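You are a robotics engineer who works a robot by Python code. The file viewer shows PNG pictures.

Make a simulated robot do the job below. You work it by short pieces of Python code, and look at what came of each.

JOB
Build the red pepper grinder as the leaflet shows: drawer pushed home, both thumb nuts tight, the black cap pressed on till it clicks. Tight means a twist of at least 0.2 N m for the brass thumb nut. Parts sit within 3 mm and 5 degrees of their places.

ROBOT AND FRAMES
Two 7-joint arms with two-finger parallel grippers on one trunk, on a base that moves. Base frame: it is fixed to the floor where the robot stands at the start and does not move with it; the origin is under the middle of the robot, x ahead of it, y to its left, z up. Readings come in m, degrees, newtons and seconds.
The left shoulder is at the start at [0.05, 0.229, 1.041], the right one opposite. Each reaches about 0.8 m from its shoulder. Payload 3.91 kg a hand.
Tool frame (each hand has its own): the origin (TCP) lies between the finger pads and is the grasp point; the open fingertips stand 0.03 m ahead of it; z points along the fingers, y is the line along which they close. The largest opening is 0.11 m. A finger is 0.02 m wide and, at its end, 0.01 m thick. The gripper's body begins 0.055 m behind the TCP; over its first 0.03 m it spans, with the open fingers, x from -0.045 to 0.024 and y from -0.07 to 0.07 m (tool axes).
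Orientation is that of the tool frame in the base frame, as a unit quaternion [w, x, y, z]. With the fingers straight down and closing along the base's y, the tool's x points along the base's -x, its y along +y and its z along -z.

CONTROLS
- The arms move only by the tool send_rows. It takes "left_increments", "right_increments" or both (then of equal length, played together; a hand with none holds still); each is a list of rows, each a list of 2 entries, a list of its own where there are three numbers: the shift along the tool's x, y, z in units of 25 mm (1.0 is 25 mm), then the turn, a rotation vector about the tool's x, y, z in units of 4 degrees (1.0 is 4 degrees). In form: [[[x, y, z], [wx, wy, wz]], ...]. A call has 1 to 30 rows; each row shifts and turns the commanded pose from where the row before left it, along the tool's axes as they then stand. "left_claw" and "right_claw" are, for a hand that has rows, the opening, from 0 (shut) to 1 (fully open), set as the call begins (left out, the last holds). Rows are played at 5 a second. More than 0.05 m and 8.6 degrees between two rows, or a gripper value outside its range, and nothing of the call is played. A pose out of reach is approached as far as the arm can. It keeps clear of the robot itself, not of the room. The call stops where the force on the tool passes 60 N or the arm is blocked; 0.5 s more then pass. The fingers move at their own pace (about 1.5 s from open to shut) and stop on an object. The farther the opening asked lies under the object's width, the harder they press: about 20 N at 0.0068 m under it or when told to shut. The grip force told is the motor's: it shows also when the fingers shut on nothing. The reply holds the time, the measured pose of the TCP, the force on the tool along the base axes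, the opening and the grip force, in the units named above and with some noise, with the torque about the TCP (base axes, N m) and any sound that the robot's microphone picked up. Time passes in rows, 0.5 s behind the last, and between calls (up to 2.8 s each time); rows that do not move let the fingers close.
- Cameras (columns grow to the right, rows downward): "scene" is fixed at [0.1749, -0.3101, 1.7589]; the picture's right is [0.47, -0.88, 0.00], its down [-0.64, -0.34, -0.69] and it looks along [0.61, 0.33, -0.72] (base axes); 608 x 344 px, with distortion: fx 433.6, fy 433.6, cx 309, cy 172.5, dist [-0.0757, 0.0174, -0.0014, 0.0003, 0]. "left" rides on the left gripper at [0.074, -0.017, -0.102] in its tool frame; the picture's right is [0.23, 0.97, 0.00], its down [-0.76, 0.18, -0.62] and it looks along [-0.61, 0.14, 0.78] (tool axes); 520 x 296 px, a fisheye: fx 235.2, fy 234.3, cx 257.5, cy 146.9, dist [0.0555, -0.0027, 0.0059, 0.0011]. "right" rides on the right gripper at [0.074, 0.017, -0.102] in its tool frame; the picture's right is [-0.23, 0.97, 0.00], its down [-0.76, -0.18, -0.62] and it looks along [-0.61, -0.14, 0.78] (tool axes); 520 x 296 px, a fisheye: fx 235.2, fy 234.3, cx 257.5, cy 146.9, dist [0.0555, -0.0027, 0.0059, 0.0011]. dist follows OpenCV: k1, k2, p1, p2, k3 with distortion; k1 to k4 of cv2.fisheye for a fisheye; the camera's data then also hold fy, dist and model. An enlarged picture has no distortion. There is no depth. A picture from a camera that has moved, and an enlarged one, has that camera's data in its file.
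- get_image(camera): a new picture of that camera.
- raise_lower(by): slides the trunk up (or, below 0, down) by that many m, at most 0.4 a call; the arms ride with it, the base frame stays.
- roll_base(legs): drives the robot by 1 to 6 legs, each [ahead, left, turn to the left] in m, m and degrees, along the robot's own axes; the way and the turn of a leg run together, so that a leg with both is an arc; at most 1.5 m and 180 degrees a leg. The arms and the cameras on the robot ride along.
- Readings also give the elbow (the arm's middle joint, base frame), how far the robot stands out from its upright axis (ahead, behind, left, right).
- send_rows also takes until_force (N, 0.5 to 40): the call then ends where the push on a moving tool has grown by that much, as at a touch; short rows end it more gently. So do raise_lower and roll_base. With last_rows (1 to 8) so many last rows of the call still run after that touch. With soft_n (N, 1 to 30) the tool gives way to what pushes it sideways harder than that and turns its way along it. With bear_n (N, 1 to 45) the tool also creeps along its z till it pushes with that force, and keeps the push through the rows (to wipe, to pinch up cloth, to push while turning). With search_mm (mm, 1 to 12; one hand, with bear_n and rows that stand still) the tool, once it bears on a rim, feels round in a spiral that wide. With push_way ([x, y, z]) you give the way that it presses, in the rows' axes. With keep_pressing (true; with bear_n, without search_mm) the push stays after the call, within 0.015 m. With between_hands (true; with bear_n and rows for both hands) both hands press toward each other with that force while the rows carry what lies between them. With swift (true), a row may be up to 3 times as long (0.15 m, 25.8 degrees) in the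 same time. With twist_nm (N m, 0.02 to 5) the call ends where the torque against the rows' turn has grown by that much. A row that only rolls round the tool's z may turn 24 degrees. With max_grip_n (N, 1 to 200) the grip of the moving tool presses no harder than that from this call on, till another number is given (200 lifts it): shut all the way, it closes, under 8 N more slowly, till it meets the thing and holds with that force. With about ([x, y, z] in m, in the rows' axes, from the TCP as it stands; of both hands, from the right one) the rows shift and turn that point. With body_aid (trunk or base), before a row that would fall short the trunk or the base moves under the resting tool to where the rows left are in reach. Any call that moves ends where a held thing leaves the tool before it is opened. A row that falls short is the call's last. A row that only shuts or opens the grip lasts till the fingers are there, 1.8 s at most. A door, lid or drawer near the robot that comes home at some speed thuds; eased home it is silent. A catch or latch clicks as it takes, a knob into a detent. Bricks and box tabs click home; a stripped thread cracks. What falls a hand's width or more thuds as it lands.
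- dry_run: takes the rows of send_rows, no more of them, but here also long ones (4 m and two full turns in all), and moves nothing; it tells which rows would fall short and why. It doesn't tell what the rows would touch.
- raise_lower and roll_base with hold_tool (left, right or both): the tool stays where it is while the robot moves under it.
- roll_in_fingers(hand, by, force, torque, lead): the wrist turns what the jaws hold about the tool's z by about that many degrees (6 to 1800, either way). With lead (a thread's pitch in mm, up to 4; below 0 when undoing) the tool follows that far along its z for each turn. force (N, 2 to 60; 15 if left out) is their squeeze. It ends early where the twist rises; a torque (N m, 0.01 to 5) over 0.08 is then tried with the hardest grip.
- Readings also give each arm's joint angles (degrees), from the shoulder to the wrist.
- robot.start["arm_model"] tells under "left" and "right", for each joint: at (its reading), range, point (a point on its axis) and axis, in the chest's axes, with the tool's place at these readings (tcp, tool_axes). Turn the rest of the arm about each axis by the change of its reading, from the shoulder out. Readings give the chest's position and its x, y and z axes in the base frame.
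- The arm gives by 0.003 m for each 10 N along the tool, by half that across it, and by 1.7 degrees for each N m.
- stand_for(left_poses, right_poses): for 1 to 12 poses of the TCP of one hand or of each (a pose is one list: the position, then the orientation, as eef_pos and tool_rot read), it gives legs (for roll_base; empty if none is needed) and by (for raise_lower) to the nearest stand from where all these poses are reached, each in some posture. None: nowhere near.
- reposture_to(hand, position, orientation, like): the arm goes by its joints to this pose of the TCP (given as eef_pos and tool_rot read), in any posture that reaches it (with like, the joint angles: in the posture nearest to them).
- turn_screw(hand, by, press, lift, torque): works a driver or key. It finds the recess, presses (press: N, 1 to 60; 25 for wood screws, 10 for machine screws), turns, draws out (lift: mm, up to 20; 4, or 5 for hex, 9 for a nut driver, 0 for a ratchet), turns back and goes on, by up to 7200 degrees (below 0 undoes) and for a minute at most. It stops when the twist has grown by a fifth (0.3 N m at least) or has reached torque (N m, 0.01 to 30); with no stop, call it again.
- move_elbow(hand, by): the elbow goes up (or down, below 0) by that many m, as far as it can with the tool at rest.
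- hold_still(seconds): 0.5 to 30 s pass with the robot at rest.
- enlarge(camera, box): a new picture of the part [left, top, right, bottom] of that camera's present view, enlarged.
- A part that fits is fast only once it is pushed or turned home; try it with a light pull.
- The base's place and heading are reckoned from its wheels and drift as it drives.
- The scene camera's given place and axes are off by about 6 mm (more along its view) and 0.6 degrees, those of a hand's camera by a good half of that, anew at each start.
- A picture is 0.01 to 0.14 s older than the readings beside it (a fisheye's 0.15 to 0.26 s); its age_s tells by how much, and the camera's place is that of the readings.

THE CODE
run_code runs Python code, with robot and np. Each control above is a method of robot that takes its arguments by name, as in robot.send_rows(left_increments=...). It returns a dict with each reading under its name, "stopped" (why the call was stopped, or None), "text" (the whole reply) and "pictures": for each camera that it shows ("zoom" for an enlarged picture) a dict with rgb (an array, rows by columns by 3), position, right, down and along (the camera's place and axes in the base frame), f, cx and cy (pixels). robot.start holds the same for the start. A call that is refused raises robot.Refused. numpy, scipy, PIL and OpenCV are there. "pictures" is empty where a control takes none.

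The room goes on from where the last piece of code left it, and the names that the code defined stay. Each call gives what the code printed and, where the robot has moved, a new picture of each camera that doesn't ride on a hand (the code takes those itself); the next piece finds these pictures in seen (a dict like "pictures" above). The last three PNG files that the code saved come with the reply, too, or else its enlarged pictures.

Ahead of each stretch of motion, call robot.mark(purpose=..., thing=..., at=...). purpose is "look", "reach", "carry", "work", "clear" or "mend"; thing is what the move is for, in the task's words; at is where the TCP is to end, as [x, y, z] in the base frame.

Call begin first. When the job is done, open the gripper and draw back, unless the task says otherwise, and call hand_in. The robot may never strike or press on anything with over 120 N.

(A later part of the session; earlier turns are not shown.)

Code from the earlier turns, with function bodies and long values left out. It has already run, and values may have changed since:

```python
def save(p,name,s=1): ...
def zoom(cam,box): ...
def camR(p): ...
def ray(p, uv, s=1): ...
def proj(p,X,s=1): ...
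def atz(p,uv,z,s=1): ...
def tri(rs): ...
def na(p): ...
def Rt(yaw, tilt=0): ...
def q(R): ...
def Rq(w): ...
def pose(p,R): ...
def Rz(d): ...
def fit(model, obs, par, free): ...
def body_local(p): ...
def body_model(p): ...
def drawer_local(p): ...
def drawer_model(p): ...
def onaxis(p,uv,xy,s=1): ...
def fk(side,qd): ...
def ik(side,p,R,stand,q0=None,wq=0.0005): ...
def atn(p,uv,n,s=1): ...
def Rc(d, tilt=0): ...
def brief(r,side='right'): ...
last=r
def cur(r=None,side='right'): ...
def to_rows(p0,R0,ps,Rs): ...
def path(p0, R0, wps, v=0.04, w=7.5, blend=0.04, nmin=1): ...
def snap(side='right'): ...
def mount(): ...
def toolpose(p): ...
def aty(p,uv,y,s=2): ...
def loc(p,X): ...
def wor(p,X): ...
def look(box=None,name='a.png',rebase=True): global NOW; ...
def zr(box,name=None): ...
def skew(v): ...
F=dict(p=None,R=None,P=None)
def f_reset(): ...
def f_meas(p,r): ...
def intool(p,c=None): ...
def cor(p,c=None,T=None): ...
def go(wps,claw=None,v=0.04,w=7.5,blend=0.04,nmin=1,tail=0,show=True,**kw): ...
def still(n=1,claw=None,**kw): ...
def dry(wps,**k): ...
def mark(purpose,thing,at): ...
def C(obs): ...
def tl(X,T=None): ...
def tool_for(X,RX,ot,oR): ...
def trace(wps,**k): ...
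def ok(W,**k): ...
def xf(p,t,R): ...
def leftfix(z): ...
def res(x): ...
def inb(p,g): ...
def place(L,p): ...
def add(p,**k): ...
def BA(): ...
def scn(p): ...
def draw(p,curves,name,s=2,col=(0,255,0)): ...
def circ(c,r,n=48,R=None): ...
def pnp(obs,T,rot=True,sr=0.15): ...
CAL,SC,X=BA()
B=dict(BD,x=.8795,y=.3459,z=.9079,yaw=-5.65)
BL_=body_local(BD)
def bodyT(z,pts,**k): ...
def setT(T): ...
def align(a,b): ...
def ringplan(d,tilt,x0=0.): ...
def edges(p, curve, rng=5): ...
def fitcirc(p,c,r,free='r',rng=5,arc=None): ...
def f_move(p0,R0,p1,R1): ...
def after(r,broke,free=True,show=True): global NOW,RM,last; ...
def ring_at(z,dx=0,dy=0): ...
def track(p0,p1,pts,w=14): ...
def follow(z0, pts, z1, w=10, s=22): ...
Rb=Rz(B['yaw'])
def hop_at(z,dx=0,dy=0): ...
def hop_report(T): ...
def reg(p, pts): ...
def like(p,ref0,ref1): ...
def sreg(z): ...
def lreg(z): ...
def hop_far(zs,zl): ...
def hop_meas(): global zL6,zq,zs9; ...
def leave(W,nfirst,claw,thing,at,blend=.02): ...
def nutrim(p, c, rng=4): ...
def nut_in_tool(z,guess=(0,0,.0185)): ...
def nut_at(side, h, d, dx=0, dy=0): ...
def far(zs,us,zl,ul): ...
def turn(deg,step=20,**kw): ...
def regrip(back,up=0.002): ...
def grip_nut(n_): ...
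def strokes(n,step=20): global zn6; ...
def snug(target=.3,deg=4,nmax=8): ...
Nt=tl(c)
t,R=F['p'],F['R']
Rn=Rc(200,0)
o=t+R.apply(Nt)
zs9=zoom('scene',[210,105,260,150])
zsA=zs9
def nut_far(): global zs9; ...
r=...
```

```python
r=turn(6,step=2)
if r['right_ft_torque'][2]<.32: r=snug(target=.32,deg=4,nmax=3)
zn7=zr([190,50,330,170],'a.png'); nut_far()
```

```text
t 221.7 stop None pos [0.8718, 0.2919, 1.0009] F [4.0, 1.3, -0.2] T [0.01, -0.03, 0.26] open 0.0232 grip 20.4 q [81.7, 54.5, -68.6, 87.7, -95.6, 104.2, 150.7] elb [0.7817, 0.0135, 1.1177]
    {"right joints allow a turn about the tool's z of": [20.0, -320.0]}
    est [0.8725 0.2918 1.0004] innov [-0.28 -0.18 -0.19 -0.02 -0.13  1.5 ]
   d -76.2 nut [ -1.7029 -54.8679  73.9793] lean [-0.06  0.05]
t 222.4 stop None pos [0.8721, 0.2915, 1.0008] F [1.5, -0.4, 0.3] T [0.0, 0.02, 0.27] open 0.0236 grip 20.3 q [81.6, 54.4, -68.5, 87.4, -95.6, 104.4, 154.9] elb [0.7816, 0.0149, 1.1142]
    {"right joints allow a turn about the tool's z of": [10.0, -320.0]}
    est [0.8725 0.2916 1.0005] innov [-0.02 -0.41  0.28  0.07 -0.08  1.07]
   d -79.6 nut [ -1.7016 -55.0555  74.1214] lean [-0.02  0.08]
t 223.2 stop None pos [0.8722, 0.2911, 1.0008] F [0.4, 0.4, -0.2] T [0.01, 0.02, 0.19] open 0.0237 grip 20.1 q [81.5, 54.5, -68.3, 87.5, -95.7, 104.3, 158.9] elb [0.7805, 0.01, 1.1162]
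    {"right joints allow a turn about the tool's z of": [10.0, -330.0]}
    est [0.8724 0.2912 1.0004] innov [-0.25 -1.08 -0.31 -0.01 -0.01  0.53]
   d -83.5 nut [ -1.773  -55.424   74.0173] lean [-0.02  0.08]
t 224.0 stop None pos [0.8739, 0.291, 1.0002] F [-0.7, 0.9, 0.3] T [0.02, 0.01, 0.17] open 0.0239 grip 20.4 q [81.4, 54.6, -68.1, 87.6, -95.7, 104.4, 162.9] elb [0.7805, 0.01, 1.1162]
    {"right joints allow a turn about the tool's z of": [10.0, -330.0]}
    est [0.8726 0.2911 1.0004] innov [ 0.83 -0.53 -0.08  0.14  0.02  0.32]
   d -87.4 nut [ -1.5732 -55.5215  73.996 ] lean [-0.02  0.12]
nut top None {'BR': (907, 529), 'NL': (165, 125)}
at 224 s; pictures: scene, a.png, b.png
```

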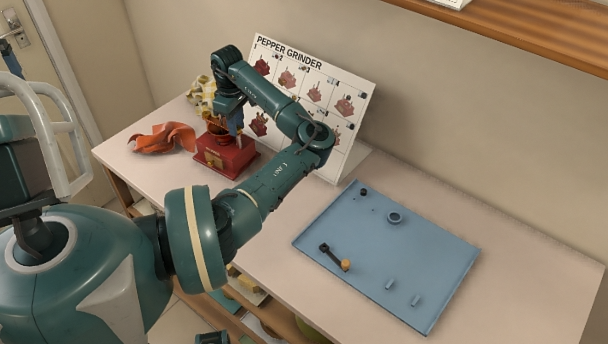

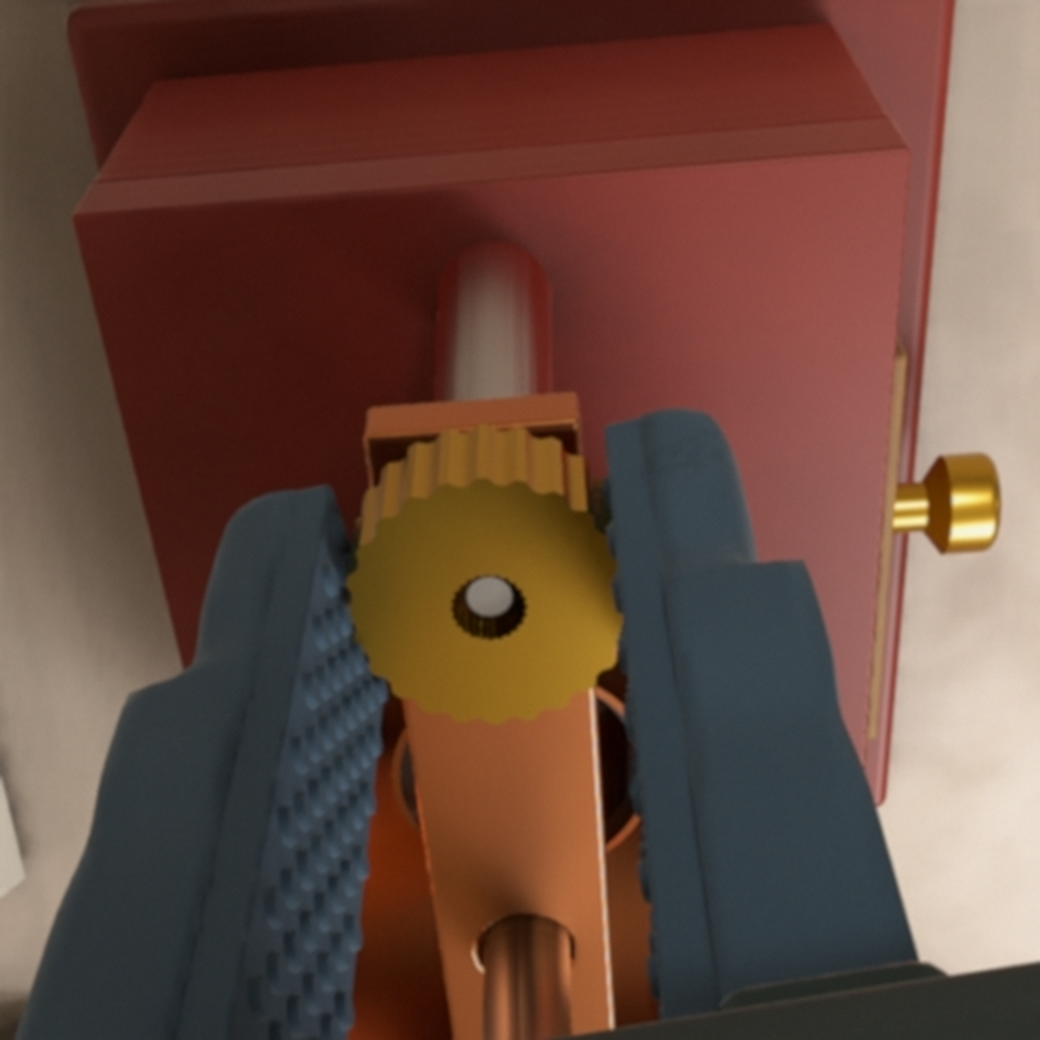

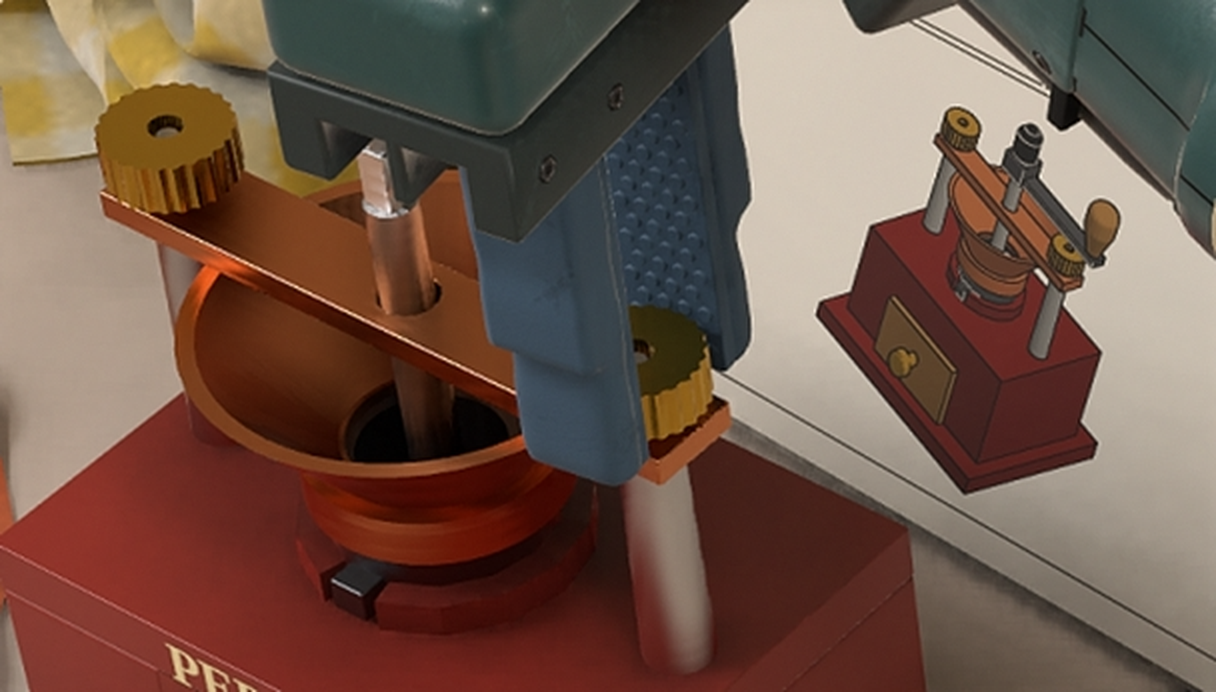

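```python
print(last['text'])
z=zr([140,20,380,200],'a.png')
```

```text
t: 224.0
left_eef_pos: [0.4733, 0.5465, 1.3011]
left_tool_rot: [0.001, -0.378, 0.926, 0.0]
left_contact_force: [0.1, 0.2, 0.0]
left_ft_torque: [-0.03, -0.04, 0.01]
left_opening: 0.1102
left_gripper_force: 0.0
left_joint angles: [138.2, 25.6, -94.4, 76.1, -49.6, 115.1, -121.9]
left_elbow: [0.2121, 0.5939, 1.3536]
right_eef_pos: [0.8739, 0.291, 1.0002]
right_tool_rot: [-0.001, 0.724, -0.69, -0.002]
right_contact_force: [-0.7, 0.9, 0.3]
right_ft_torque: [0.02, 0.01, 0.17]
right_opening: 0.0239
right_gripper_force: 20.4
right_joint angles: [81.4, 54.6, -68.1, 87.6, -95.7, 104.4, 162.9]
right_elbow: [0.7805, 0.01, 1.1162]
right joints allow a turn about the tool's z of: [10.0, -330.0]
trunk travel left (down, up): [-0.359, 0.144]
robot x, y, heading: [0.2768, 0.1771, 44.4]
stands out: [0.561, 0.295, 0.41, 0.539]
chest position: [0.2795, 0.179, 1.1386]
chest axes: [[0.714, 0.7002, 0.0], [-0.7002, 0.714, -0.0002], [-0.0001, 0.0001, 1.0]]
at 224 s; pictures: a.png
```

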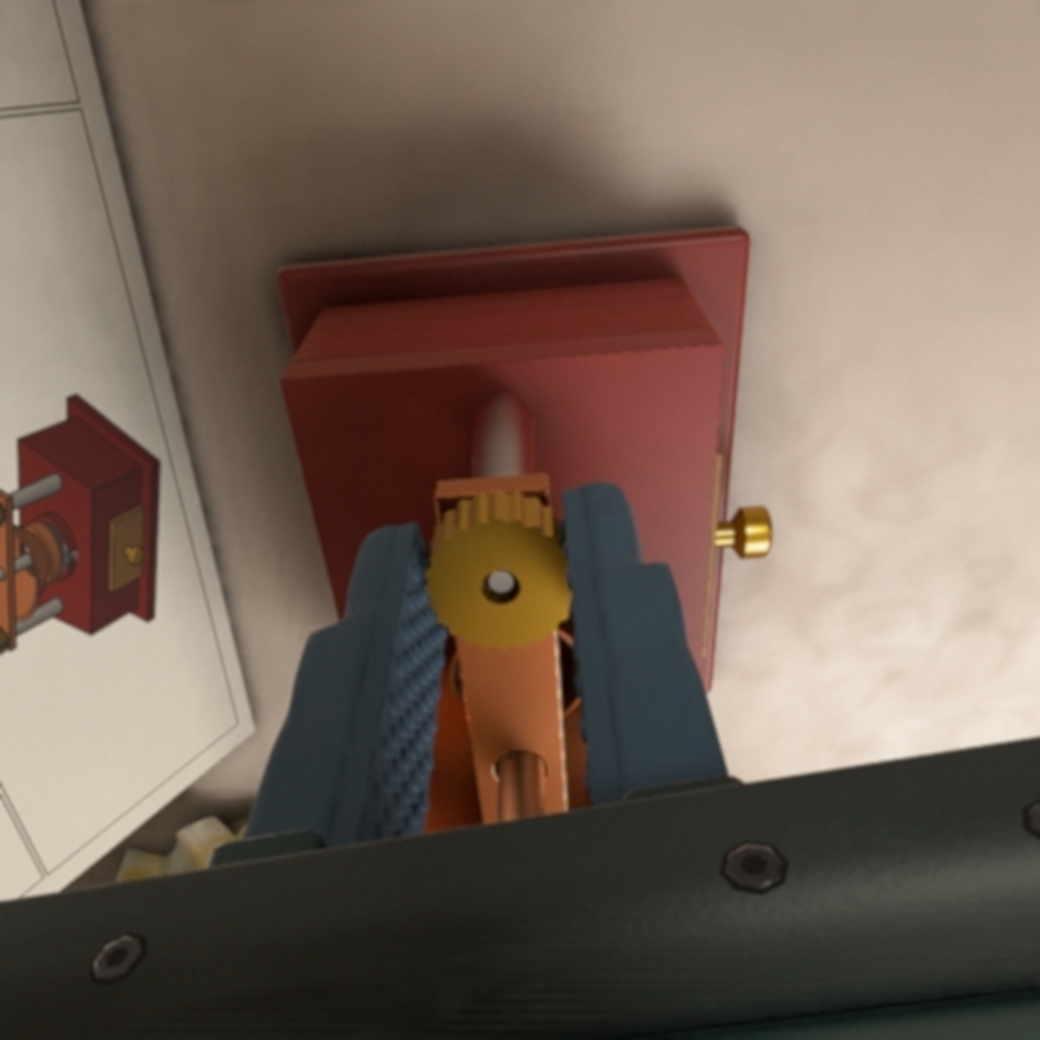

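```python
mark('work','right thumb nut',F['p']+[0,0,-.0015])
t,R=F['p'],F['R']
rows=[[[0,0,0],[0,0,0]],[[0,0,.0007/.025],[0,0,-8/4]],[[0,0,.0007/.025],[0,0,-8/4]]]
r=robot.send_rows(right_increments=rows,right_claw=0.31)
f_move(t,R,t+R.apply([0,0,.0014]),R*Rz(-16)); after(r,bool(r['stopped']))
r=still(1,claw=0)
z0=zr([190,50,330,170],'a.png')
r=turn(4,step=2)
z1=zr([190,50,330,170],'b.png')
```

```text
t 225.2 stop None pos [0.8741, 0.2908, 0.9997] F [-0.5, 0.2, 0.2] T [0.04, 0.0, -0.05] open 0.0339 grip 0.1 q [81.4, 54.6, -68.2, 87.5, -95.6, 104.3, 147.3] elb [0.7805, 0.01, 1.1162]
    {"right joints allow a turn about the tool's z of": [20.0, -320.0]}
    est [0.8728 0.291  0.9992] innov [ 0.86 -0.35  1.03  0.12  0.09 -0.22]
t 226.0 stop None pos [0.874, 0.2907, 0.9998] F [0.2, -1.0, -0.1] T [0.02, 0.1, 0.03] open 0.0229 grip 19.8 q [81.4, 54.6, -68.2, 87.5, -95.6, 104.3, 147.3] elb [0.7805, 0.01, 1.1162]
    {'left_mean force': [-0.11, 0.1, -0.07], 'right_mean force': [0.08, 0.12, -0.19], "right joints allow a turn about the tool's z of": [20.0, -320.0]}
    est [0.8729 0.291  0.9994] innov [ 0.56 -0.39  0.85  0.09  0.07 -0.16]
t 226.7 stop None pos [0.8737, 0.2912, 0.9998] F [0.4, -0.4, -0.2] T [0.03, 0.03, 0.31] open 0.0232 grip 20.2 q [81.3, 54.5, -68.1, 87.6, -95.7, 104.4, 150.6] elb [0.7805, 0.01, 1.1162]
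    {"right joints allow a turn about the tool's z of": [20.0, -320.0]}
    est [0.873  0.2909 0.9994] innov [ 0.49 -0.14  0.52 -0.02 -0.02  0.74]
   d -75.4 nut [ -1.1359 -55.6554  73.0434] lean [-0.05  0.15]
at 227 s; pictures: scene, a.png, b.png
```

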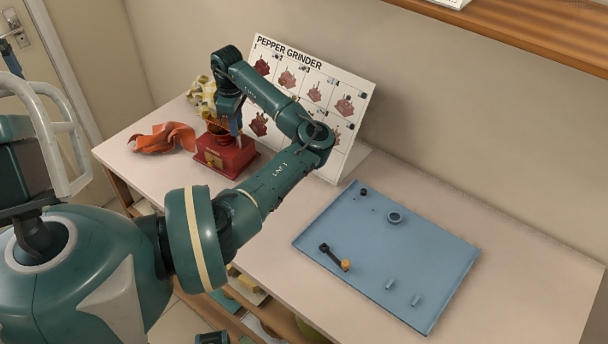

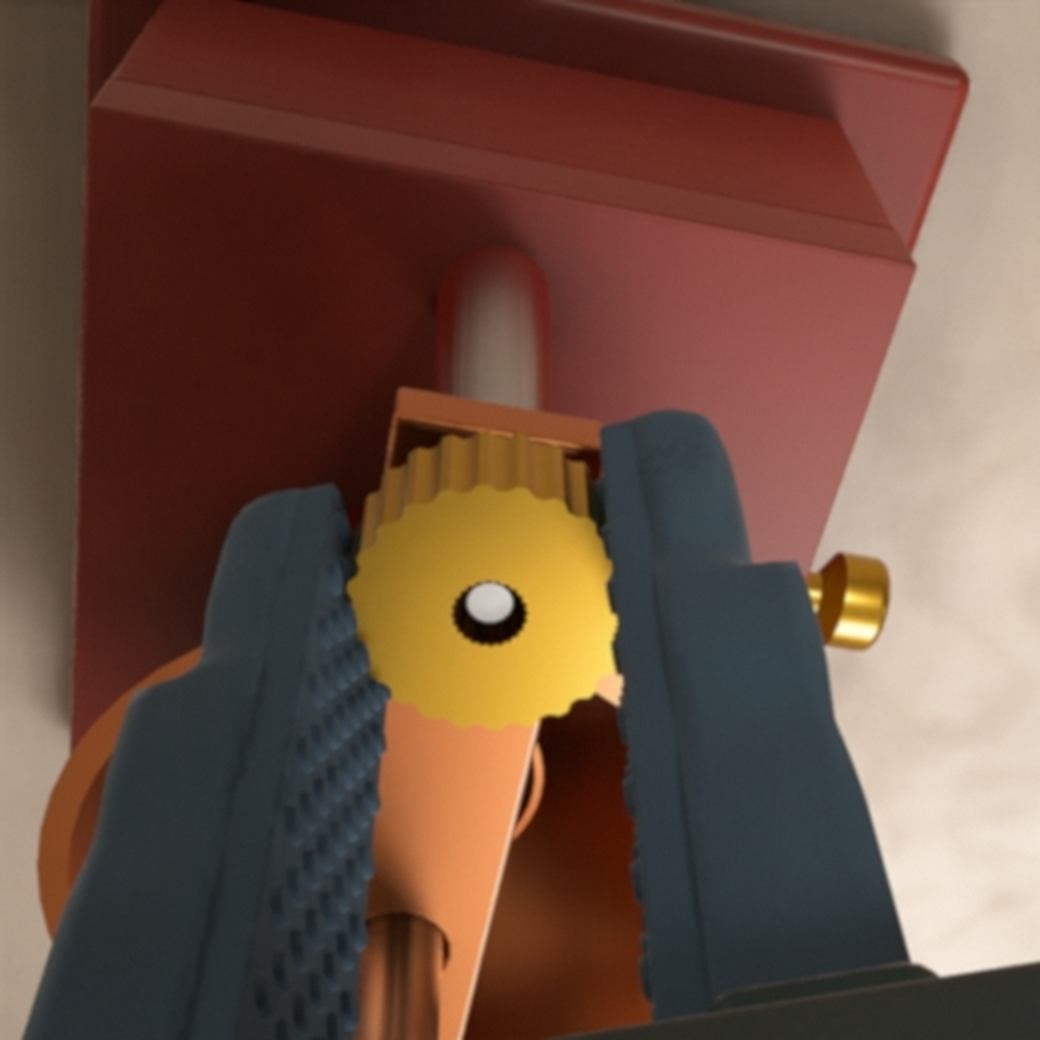

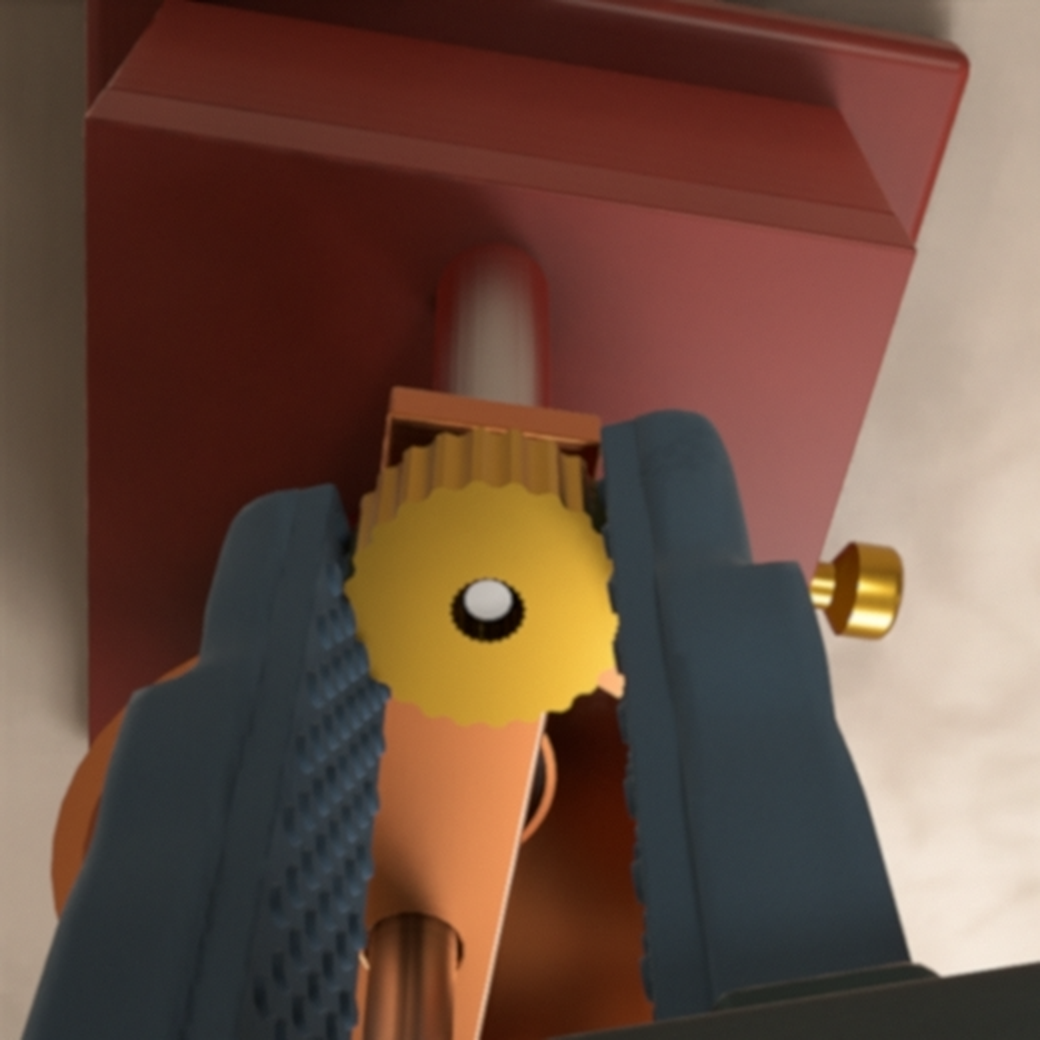

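```python
zs=zoom('scene',[305,232,365,282]); save(zs,'a.png',2)
print(X['crank'], proj(scn(zs),X['crank']))
print(BL_)
p0=F['p'].copy()
Wc=[(p0+[0,0,.04],F['R']),(np.array([0.80,0.12,1.03]),Rc(0,0)),(np.array([0.7217,-0.0559,0.96]),Rc(68.2,0)),(np.array([0.7217,-0.0559,0.915]),Rc(68.2,0))]
ok(Wc,blend=.02)
ok(Wc+[(np.array([0.7217,-0.0559,0.879]),Rc(68.2,0))],blend=.02)
```

```text
[ 0.7217 -0.0559  0.8591] [[229.0506  97.9031]]
{'FL': (-0.0499, 0.0697, 0), 'FR': (-0.0499, -0.0697, 0), 'BL': (0.0499, 0.0697, 0), 'BR': (0.0499, -0.0697, 0), 'FLb': (-0.0499, 0.0697, np.float64(-0.05678743548708835)), 'FRb': (-0.0499, -0.0697, np.float64(-0.05678743548708835)), 'BRb': (0.0499, -0.0697, np.float64(-0.05678743548708835)), 'OTL': (-0.0499, np.float64(0.02990777545187703), np.float64(-0.023436944362037318)), 'OTR': (-0.0499, np.float64(-0.02990777545187703), np.float64(-0.023436944362037318)), 'OBL': (-0.0499, np.float64(0.02990777545187703), np.float64(-0.05678743548708835)), 'OBR': (-0.0499, np.float64(-0.02990777545187703), np.float64(-0.05678743548708835)), 'SL': (0, 0.0561, 0.052), 'SR': (0, -0.0561, 0.052), 'TL': (0, 0.0561, 0.07), 'TR': (0, -0.0561, 0.07), 'C': (0, 0, 0), 'gflo': (-0.027, 0.0068, 0.007), 'gfli': (-0.0218, 0.0055, 0.007), 'gflb': (-0.027, 0.0068, 0), 'gfro': (-0.027, -0.0068, 0.007), 'gfri': (-0.0218, -0.0055, 0.007), 'gfrb': (-0.027, -0.0068, 0), 'gblo': (0.027, 0.0068, 0.007), 'gbli': (0.0218, 0.0055, 0.007), 'gblb': (0.027, 0.0068, 0), 'gbro': (0.027, -0.0068, 0.007), 'gbri': (0.0218, -0.0055, 0.007), 'gbrb': (0.027, -0.0068, 0), 'tip': (0.0006, 0.0003, 0.101), 'NL': (0, 0.0561, 0.072)}
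24 every row is in reach
25 every row is in reach
at 227 s; pictures: scene, a.png
```

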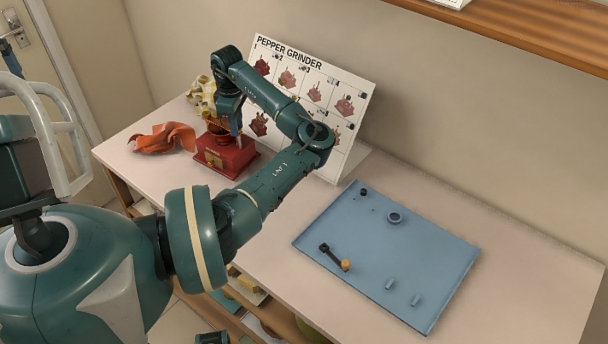

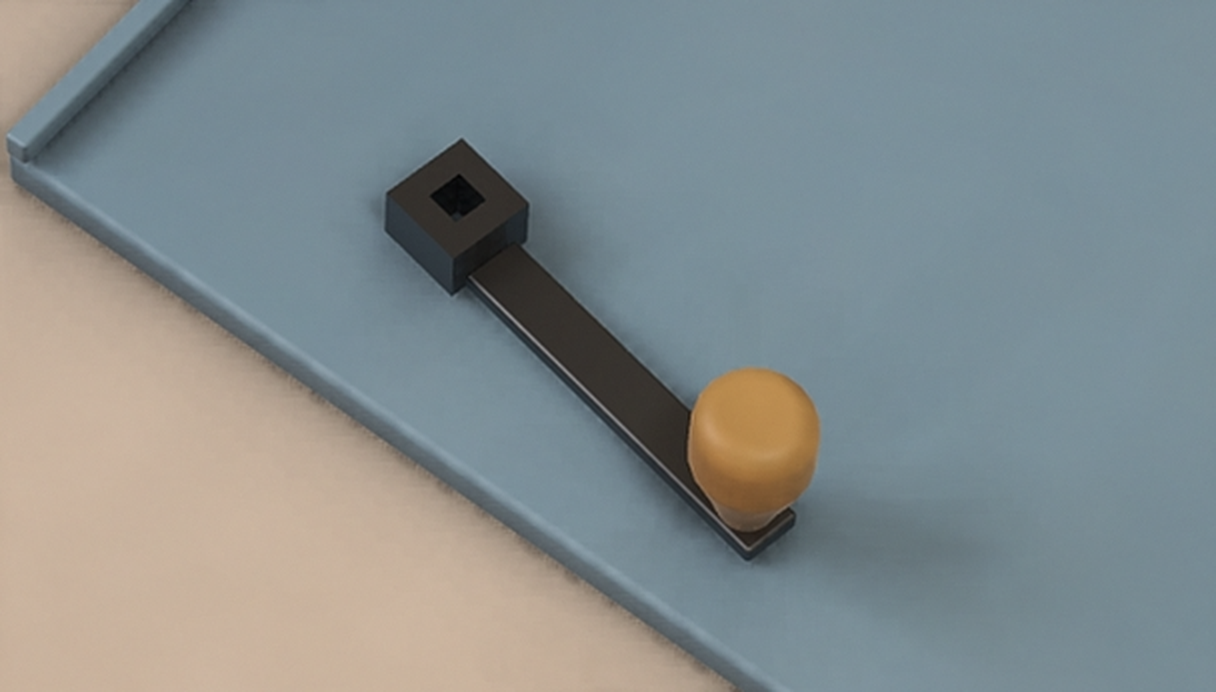

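```python
mark('clear','right thumb nut',F['p']+[0,0,.04])
r=still(1,claw=.33)
p0=F['p'].copy()
Wc=[(p0+[0,-.003,.04],F['R']),(np.array([0.79,0.10,1.03]),Rc(5,0)),(np.array([0.7217,-0.0559,0.955]),Rc(68.2,0)),(np.array([0.7217,-0.0559,0.908]),Rc(68.2,0))]
leave(Wc,3,.33,'crank',[0.7217,-0.0559,0.8795])
z=zr([160,20,360,180],'a.png')
```

```text
t 227.2 stop None pos [0.8738, 0.2911, 0.9998] F [0.9, 0.4, -0.2] T [-0.01, -0.01, 0.0] open 0.0361 grip 0.0 q [81.3, 54.5, -68.1, 87.6, -95.8, 104.4, 151.6] elb [0.7805, 0.01, 1.1162]
    {'left_mean force': [0.12, -0.11, -0.4], 'right_mean force': [0.56, 0.12, -0.4], "right joints allow a turn about the tool's z of": [20.0, -320.0]}
    est [0.8731 0.2909 0.9995] innov [ 0.55 -0.06  0.31  0.   -0.04 -0.39]
24 every row is in reach
t 232.9 stop None pos [0.722, -0.0543, 0.9109] F [0.3, 0.0, -0.1] T [-0.01, 0.01, 0.02] open 0.0361 grip 0.0 q [82.8, 132.2, -95.1, 134.9, -94.0, 79.4, -20.7] elb [0.5063, -0.2578, 1.1535]
    {"right joints allow a turn about the tool's z of": [190.0, -150.0]}
    est [ 0.7216 -0.0558  0.9081] innov [ 0.46  1.34  2.02 -0.1   0.06 -0.2 ]
at 233 s; pictures: scene, a.png
```

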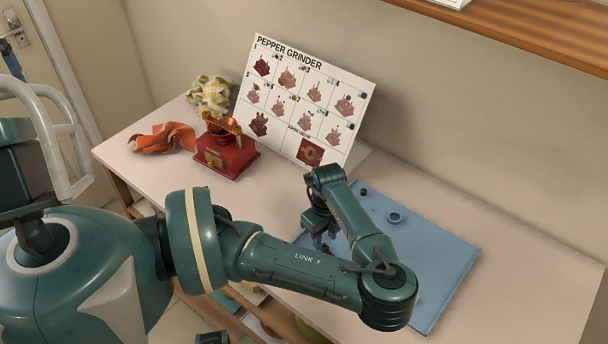

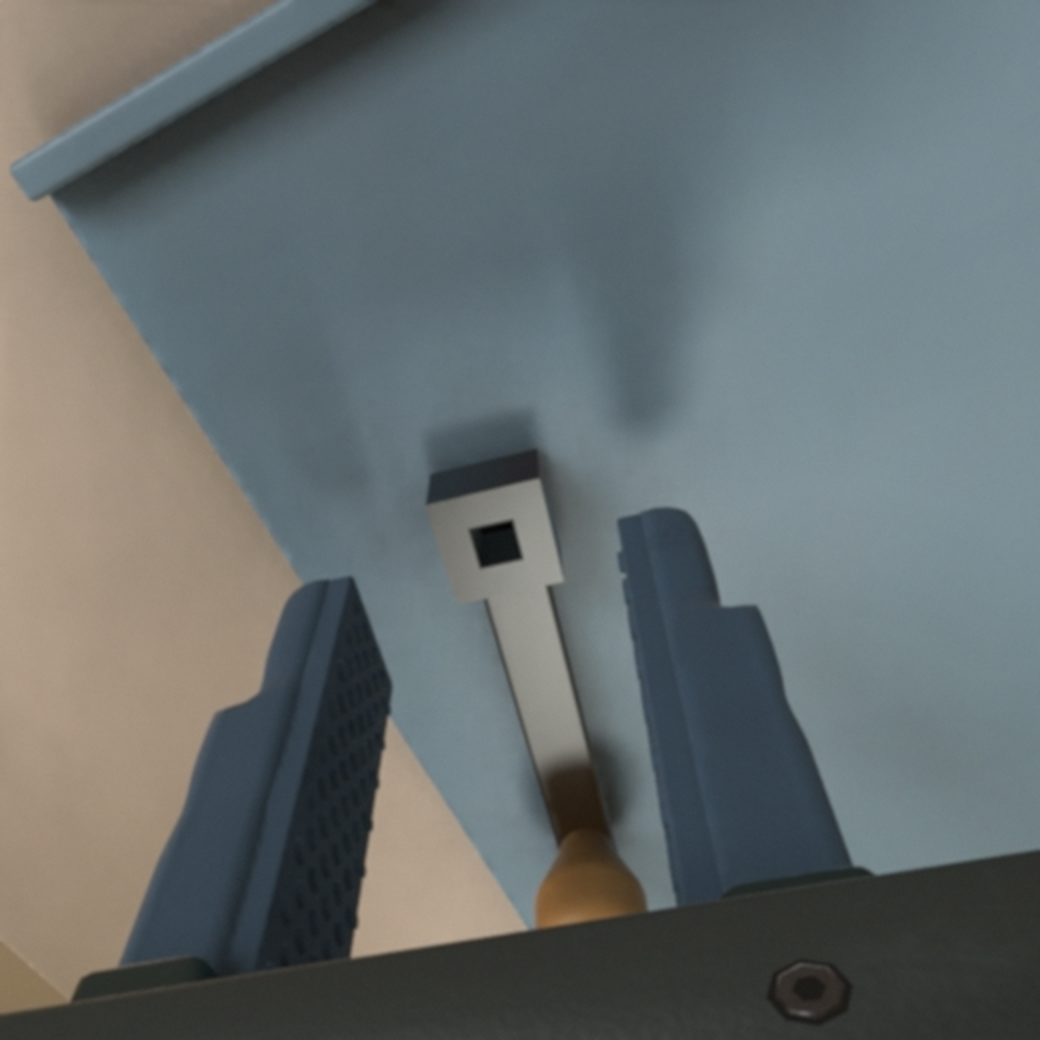

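```python
zc0=z; c=cor(z)
print(NOW['T'][0])
cs=[(427,504),(540,478),(564,581),(458,602)]
P=np.array([atz(c,u,0.8591,2) for u in cs]); print(P, P.mean(0), [np.linalg.norm(P[i]-P[(i+1)%4]) for i in range(4)])
H=np.array([atz(c,u,0.8591,2) for u in [(470,529),(513,520),(523,559),(481,568)]]); print(H.mean(0),[np.linalg.norm(H[i]-H[(i+1)%4]) for i in range(4)])
for a,b in (((487,602),(540,780)),((548,587),(590,770))):
    d=atz(c,b,0.851,2)-atz(c,a,0.851,2); print(np.degrees(np.arctan2(d[1],d[0])))
print(tri([ray(c,(497,544),2),ray(scn(zs),(458,197),2)]))
print(tl(P.mean(0),NOW['T']))
x=NOW['T'][1].apply([1,0,0]); print(np.degrees(np.arctan2(x[1],x[0])))
# hub height from bottom corners
for u,p in (((431,474),P[0]),((537,449),P[1])):
    o,d=ray(c,u,2); tt=((p-o)[:2]@d[:2])/(d[:2]@d[:2]); print(o+tt*d)
zb=zoom('scene',[195,100,255,150]); save(zb,'b.png',2)
```

```text
[ 0.7222 -0.0546  0.91  ]
[[ 0.7167 -0.0429  0.8591]
 [ 0.7334 -0.0496  0.8591]
 [ 0.7267 -0.0665  0.8591]
 [ 0.7102 -0.0596  0.8591]] [ 0.7217 -0.0546  0.8591] [np.float64(0.018012980471044743), np.float64(0.01818689785397128), np.float64(0.01788869334219694), np.float64(0.01787565413411188)]
[ 0.7215 -0.0548  0.8591] [np.float64(0.006965892068538061), np.float64(0.006969874067729666), np.float64(0.006986624017750244), np.float64(0.007047744259342778)]
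-111.26498036605835
-112.44637154244747
(array([ 0.7216, -0.0554,  0.8584]), [0.4, 0.4])
[-0.0001 -0.0004  0.0509]
67.99773796151308
[ 0.7166 -0.0429  0.8477]
[ 0.7332 -0.0495  0.8477]
at 233 s; pictures: b.png
```

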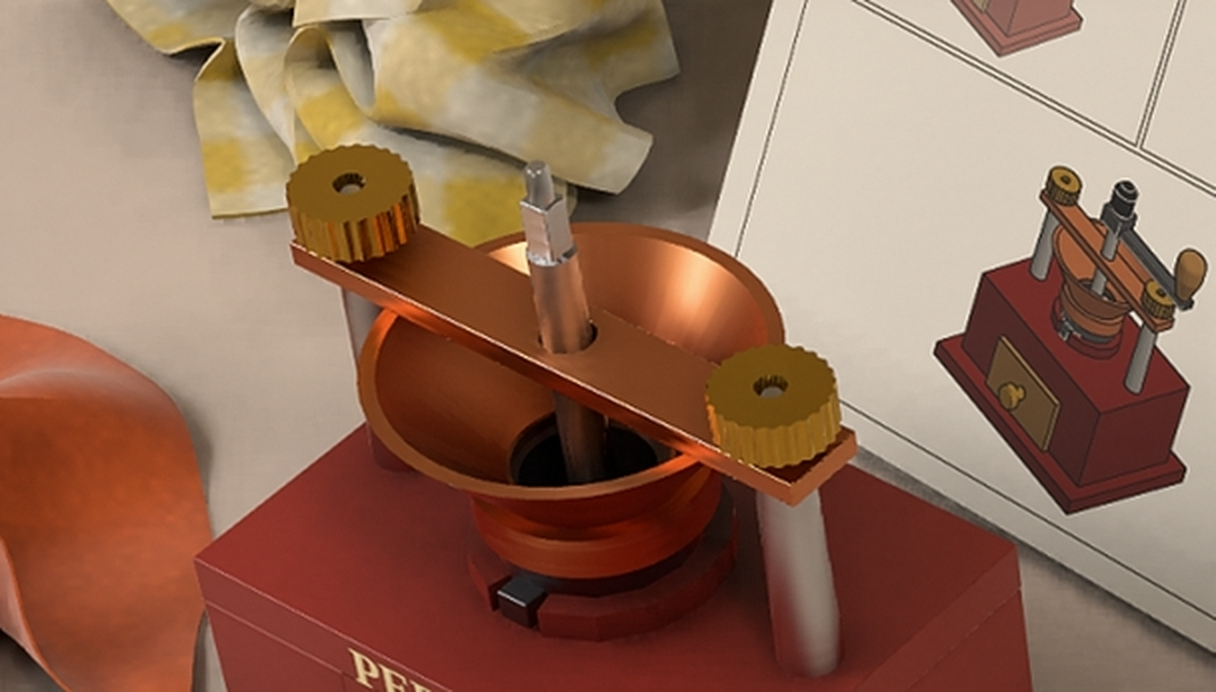

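```python
zb_pre=zb
r=go([(np.array([0.7216,-0.0552,0.8793]),Rc(68.2,0))],v=.008,tail=1)
z=zr([190,50,330,170],'a.png')
if not r['stopped'] and abs(r['right_contact_force'][2])<2.5:
    r=still(1,claw=0)
    z=zr([190,50,330,170],'b.png')
```

```text
t 234.4 stop None pos [0.7213, -0.0566, 0.8814] F [0.5, 0.4, -0.2] T [0.0, 0.0, 0.01] open 0.0361 grip 0.1 q [81.7, 130.8, -101.3, 134.1, -98.5, 73.8, -19.5] elb [0.5158, -0.257, 1.1578]
    {"right joints allow a turn about the tool's z of": [190.0, -150.0]}
    est [ 0.7213 -0.0554  0.8798] innov [-0.84 -1.06  1.45 -0.08  0.04 -0.18]
t 235.2 stop None pos [0.7213, -0.0566, 0.8814] F [-0.2, -0.2, 0.1] T [-0.01, 0.0, 0.01] open 0.0171 grip 20.0 q [81.7, 130.8, -101.3, 134.1, -98.5, 73.8, -19.5] elb [0.5158, -0.257, 1.1578]
    {'left_mean force': [0.16, 0.02, -0.18], 'right_mean force': [-0.12, 0.09, 0.31], "right joints allow a turn about the tool's z of": [190.0, -150.0]}
    est [ 0.7212 -0.0555  0.88  ] innov [-0.56 -0.86  1.   -0.09  0.07 -0.16]
at 235 s; pictures: scene, a.png, b.png
```

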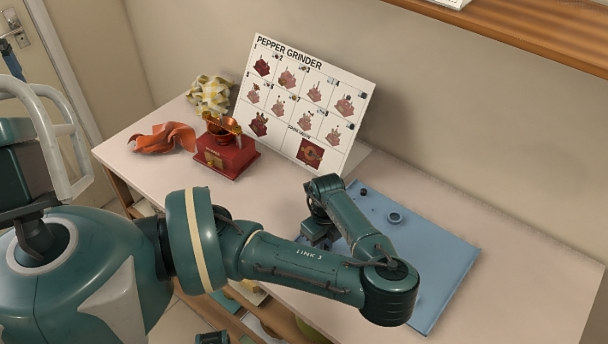

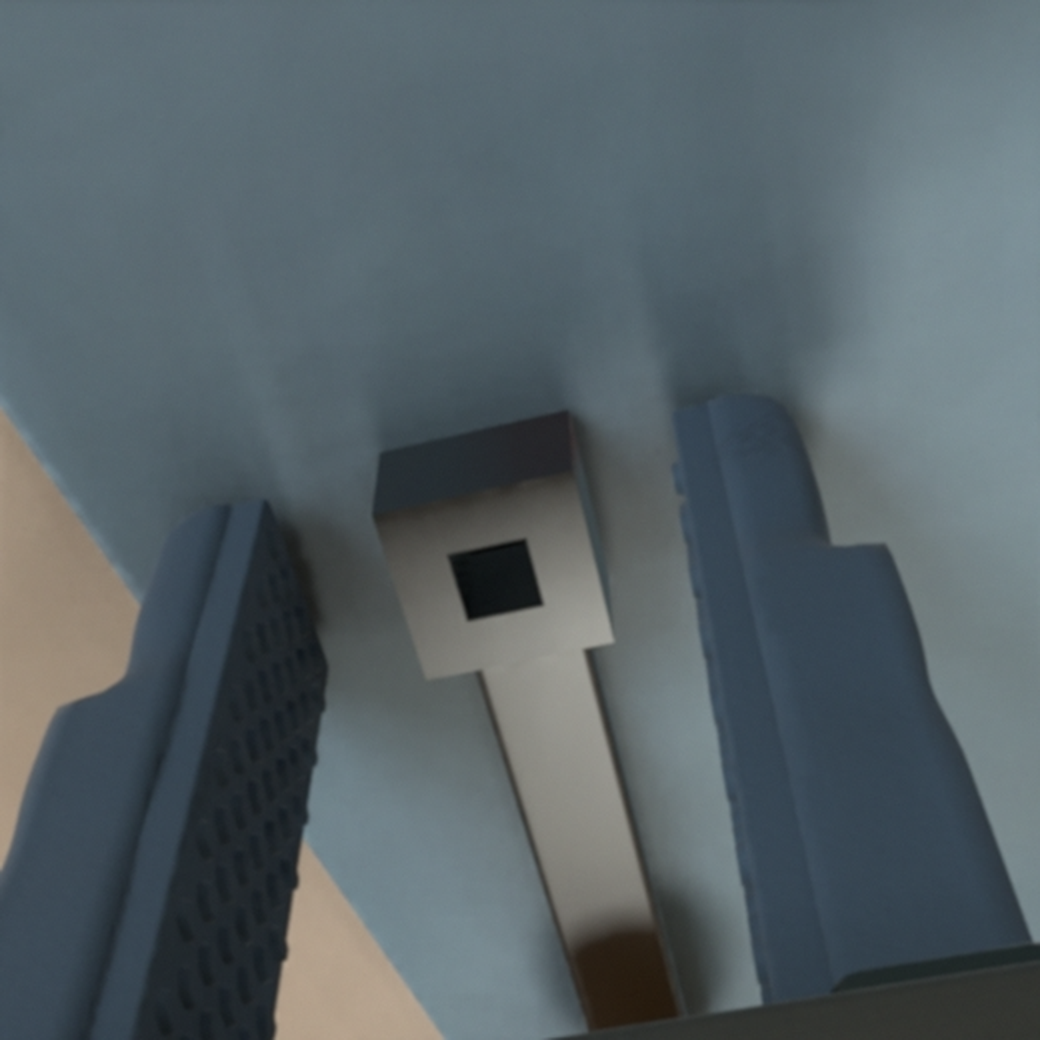

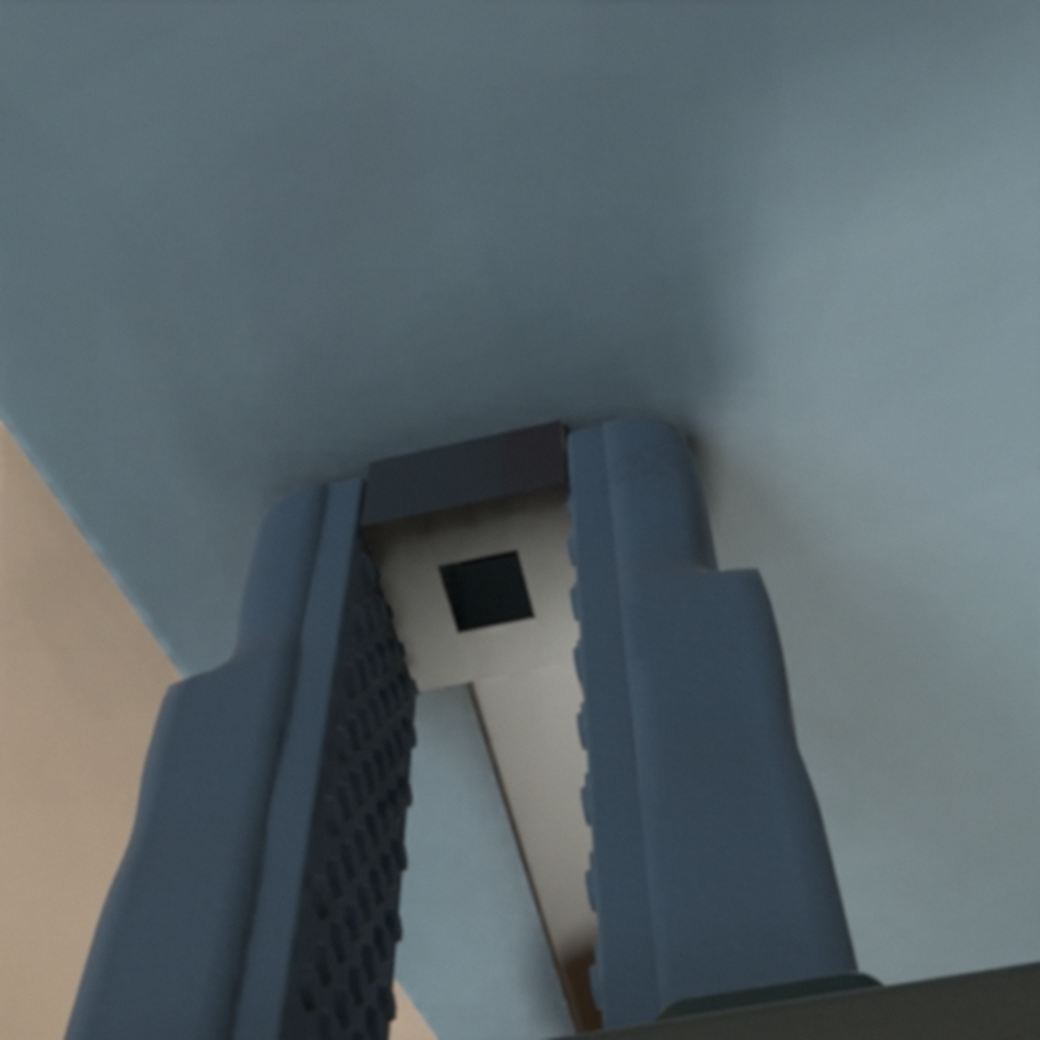

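```python
zg=z; ci=intool(zg)
for zz in (.019,.020,.021,.022,.023):
    P=np.array([atz(ci,u,zz,2) for u in [(373,518),(574,472),(613,642),(426,680)]])
    H=np.array([atz(ci,u,zz,2) for u in [(439,566),(517,550),(534,617),(458,632)]])
    print(zz,np.round([np.linalg.norm(P[i]-P[(i+1)%4])*1000 for i in range(4)],2),H.mean(0)*1000,np.round([np.linalg.norm(H[i]-H[(i+1)%4])*1000 for i in range(4)],2))
for u,ut in (((380,453),(373,518)),((569,410),(574,472))):
    p=atz(ci,ut,.021,2); o,d=ray(ci,u,2); tt=((p-o)[:2]@d[:2])/(d[:2]@d[:2]); print(p*1000,(o+tt*d)*1000)
d=atz(ci,(561,962),.028,2)-atz(ci,(471,686),.028,2); print(np.degrees(np.arctan2(d[1],d[0])))
zs1=zoom('scene',[208,110,232,128]); save(zs1,'a.png',2)
zl1=leftfix(zoom('left',[35,30,105,100])); save(zl1,'b.png',2)
print(proj(sreg(zs1),wor(B,BL_['tip']),2), proj(lreg(zl1),wor(B,BL_['tip']),2))
```

```text
0.019 [17.58 17.37 17.49 17.22] [ 1.9125  0.3454 19.    ] [6.97 6.99 6.99 6.98]
0.02 [17.72 17.52 17.63 17.36] [ 1.319  0.191 20.   ] [7.03 7.05 7.04 7.04]
0.021 [17.86 17.66 17.78 17.5 ] [ 0.7255  0.0365 21.    ] [7.09 7.11 7.1  7.1 ]
0.022 [18.01 17.8  17.92 17.64] [ 0.132  -0.1179 22.    ] [7.14 7.16 7.16 7.15]
0.023 [18.15 17.94 18.06 17.78] [-0.4615 -0.2723 23.    ] [7.2  7.22 7.22 7.21]
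[10.2199 -7.8307 21.    ] [10.2757 -7.9626 33.199 ]
[10.5398 10.0291 21.    ] [10.55    9.9585 32.9981]
178.93247982576605
[[595.8569 137.1974]] [[343.6206 656.6129]]
at 235 s; pictures: a.png, b.png
```

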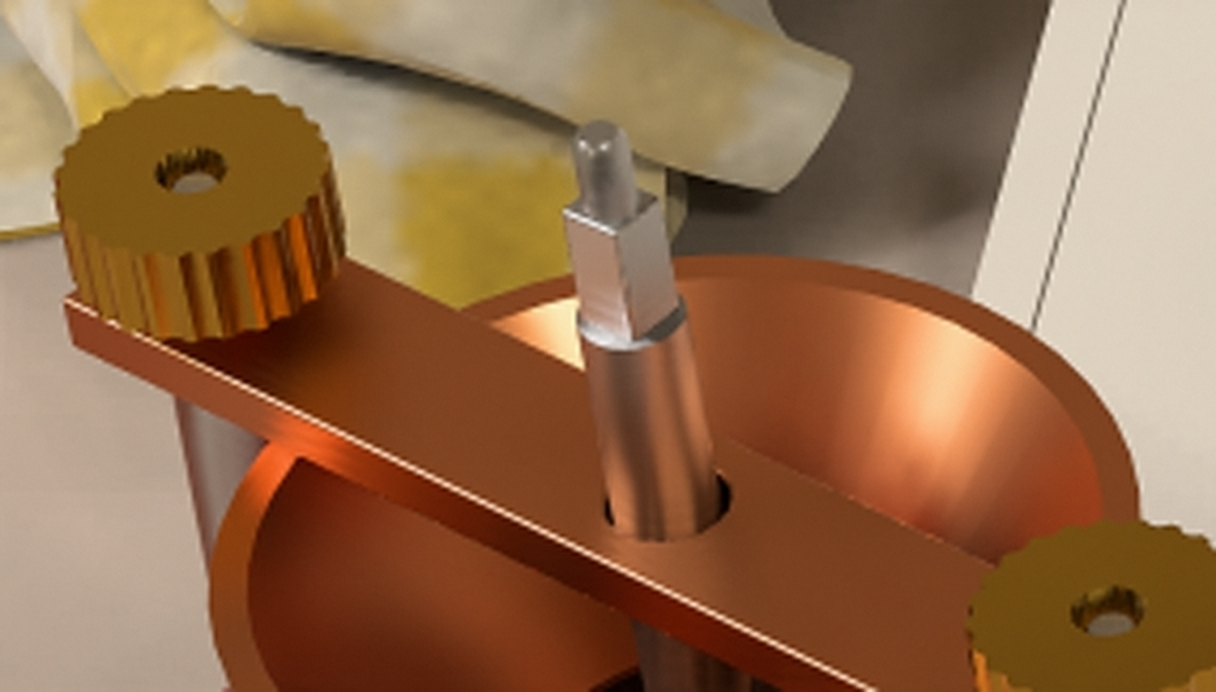

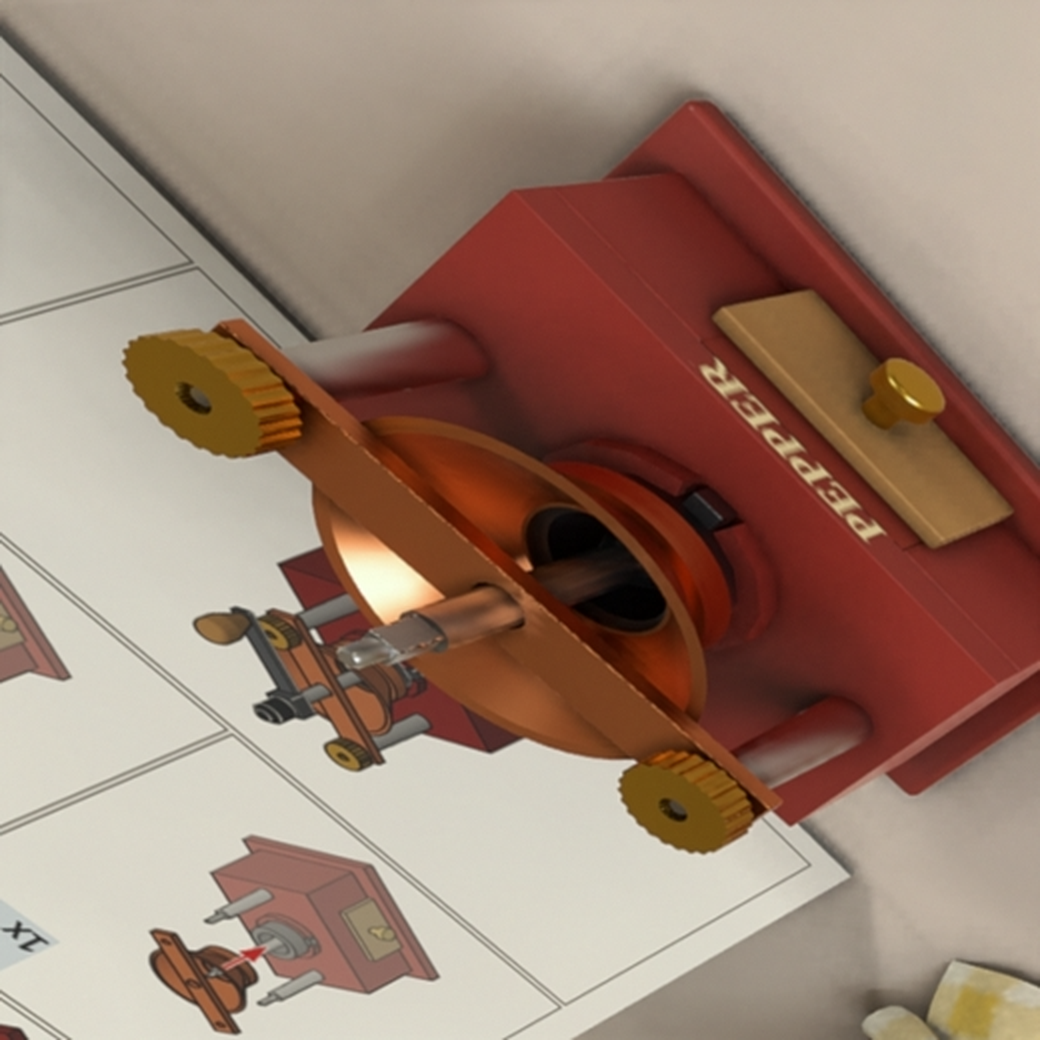

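```python
cs_=sreg(zs1)
Q=np.array([loc(B,atz(cs_,u,B['z']+.093 if 'z' in B else .9079+.093,2))*1000 for u in [(563,210),(616,234),(657,198)]]); print(Q, (Q[0]+Q[2])/2)
for a,b in ((0,1),(1,2),(0,2)):
    d=Q[b]-Q[a]; print(np.linalg.norm(d),np.degrees(np.arctan2(d[1],d[0])))
# nut bores for reference
print([loc(B,atz(cs_,u,.9079+.072,2))*1000 for u in [(191,169),(1107,610)]])
print(far(zs1,(599,135),zl1,(343,657)), far(zs1,(191,169),zl1,(672,809)), far(zs1,(1107,610),zl1,(192,396)))
print(B)
Ht=np.array([0.0004,0,0.0215]); Hb=Ht+[0,0,.012]
Rk=Rc(84.35,0)
tipw=wor(B,(0.0005,0.0,0.101))
pk=tipw+[0,0,.022]-Rk.apply(Hb); print(pk)
Wk=[(F['p']+[0,0,.06],F['R']),(np.array([0.82,0.20,1.075]),Rc(80,0)),(pk+[0,0,.012],Rk),(pk,Rk)]
ok(Wk,blend=.03,v=.035)
```

```text
[[-2.1367  3.4792 93.    ]
 [-2.0122 -2.8238 93.    ]
 [ 3.9595 -2.4423 93.    ]] [ 0.9114  0.5185 93.    ]
6.304219511393693 -88.8690311730396
5.983916962294507 3.655541055657517
8.498654648283223 -44.16712994086211
[array([ 0.5098, 56.535 , 72.    ]), array([  0.3777, -55.7666,  72.    ])]
(array([  0.8832,   0.2875, 101.0255]), [0.1, 0.1]) (array([ 0.1497, 56.2653, 72.047 ]), [0.3, 0.3]) (array([  0.0261, -55.9885,  72.0419]), [0.2, 0.2])
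{'x': 0.8795, 'y': 0.3459, 'z': 0.9079, 'yaw': -5.65, 'd': 0.0499, 'w': 0.0697, 'h': np.float64(0.05678743548708835), 'ow': np.float64(0.02990777545187703), 'oh': np.float64(0.033350491125051035), 'py': 0.0561, 'sh': 0.052, 'st': 0.07, 'gox': 0.027, 'goy': 0.0068, 'gix': 0.0218, 'giy': 0.0055, 'ch': 0.007}
[0.88   0.3455 1.0644]
18 every row is in reach
at 235 s; pictures: scene
```

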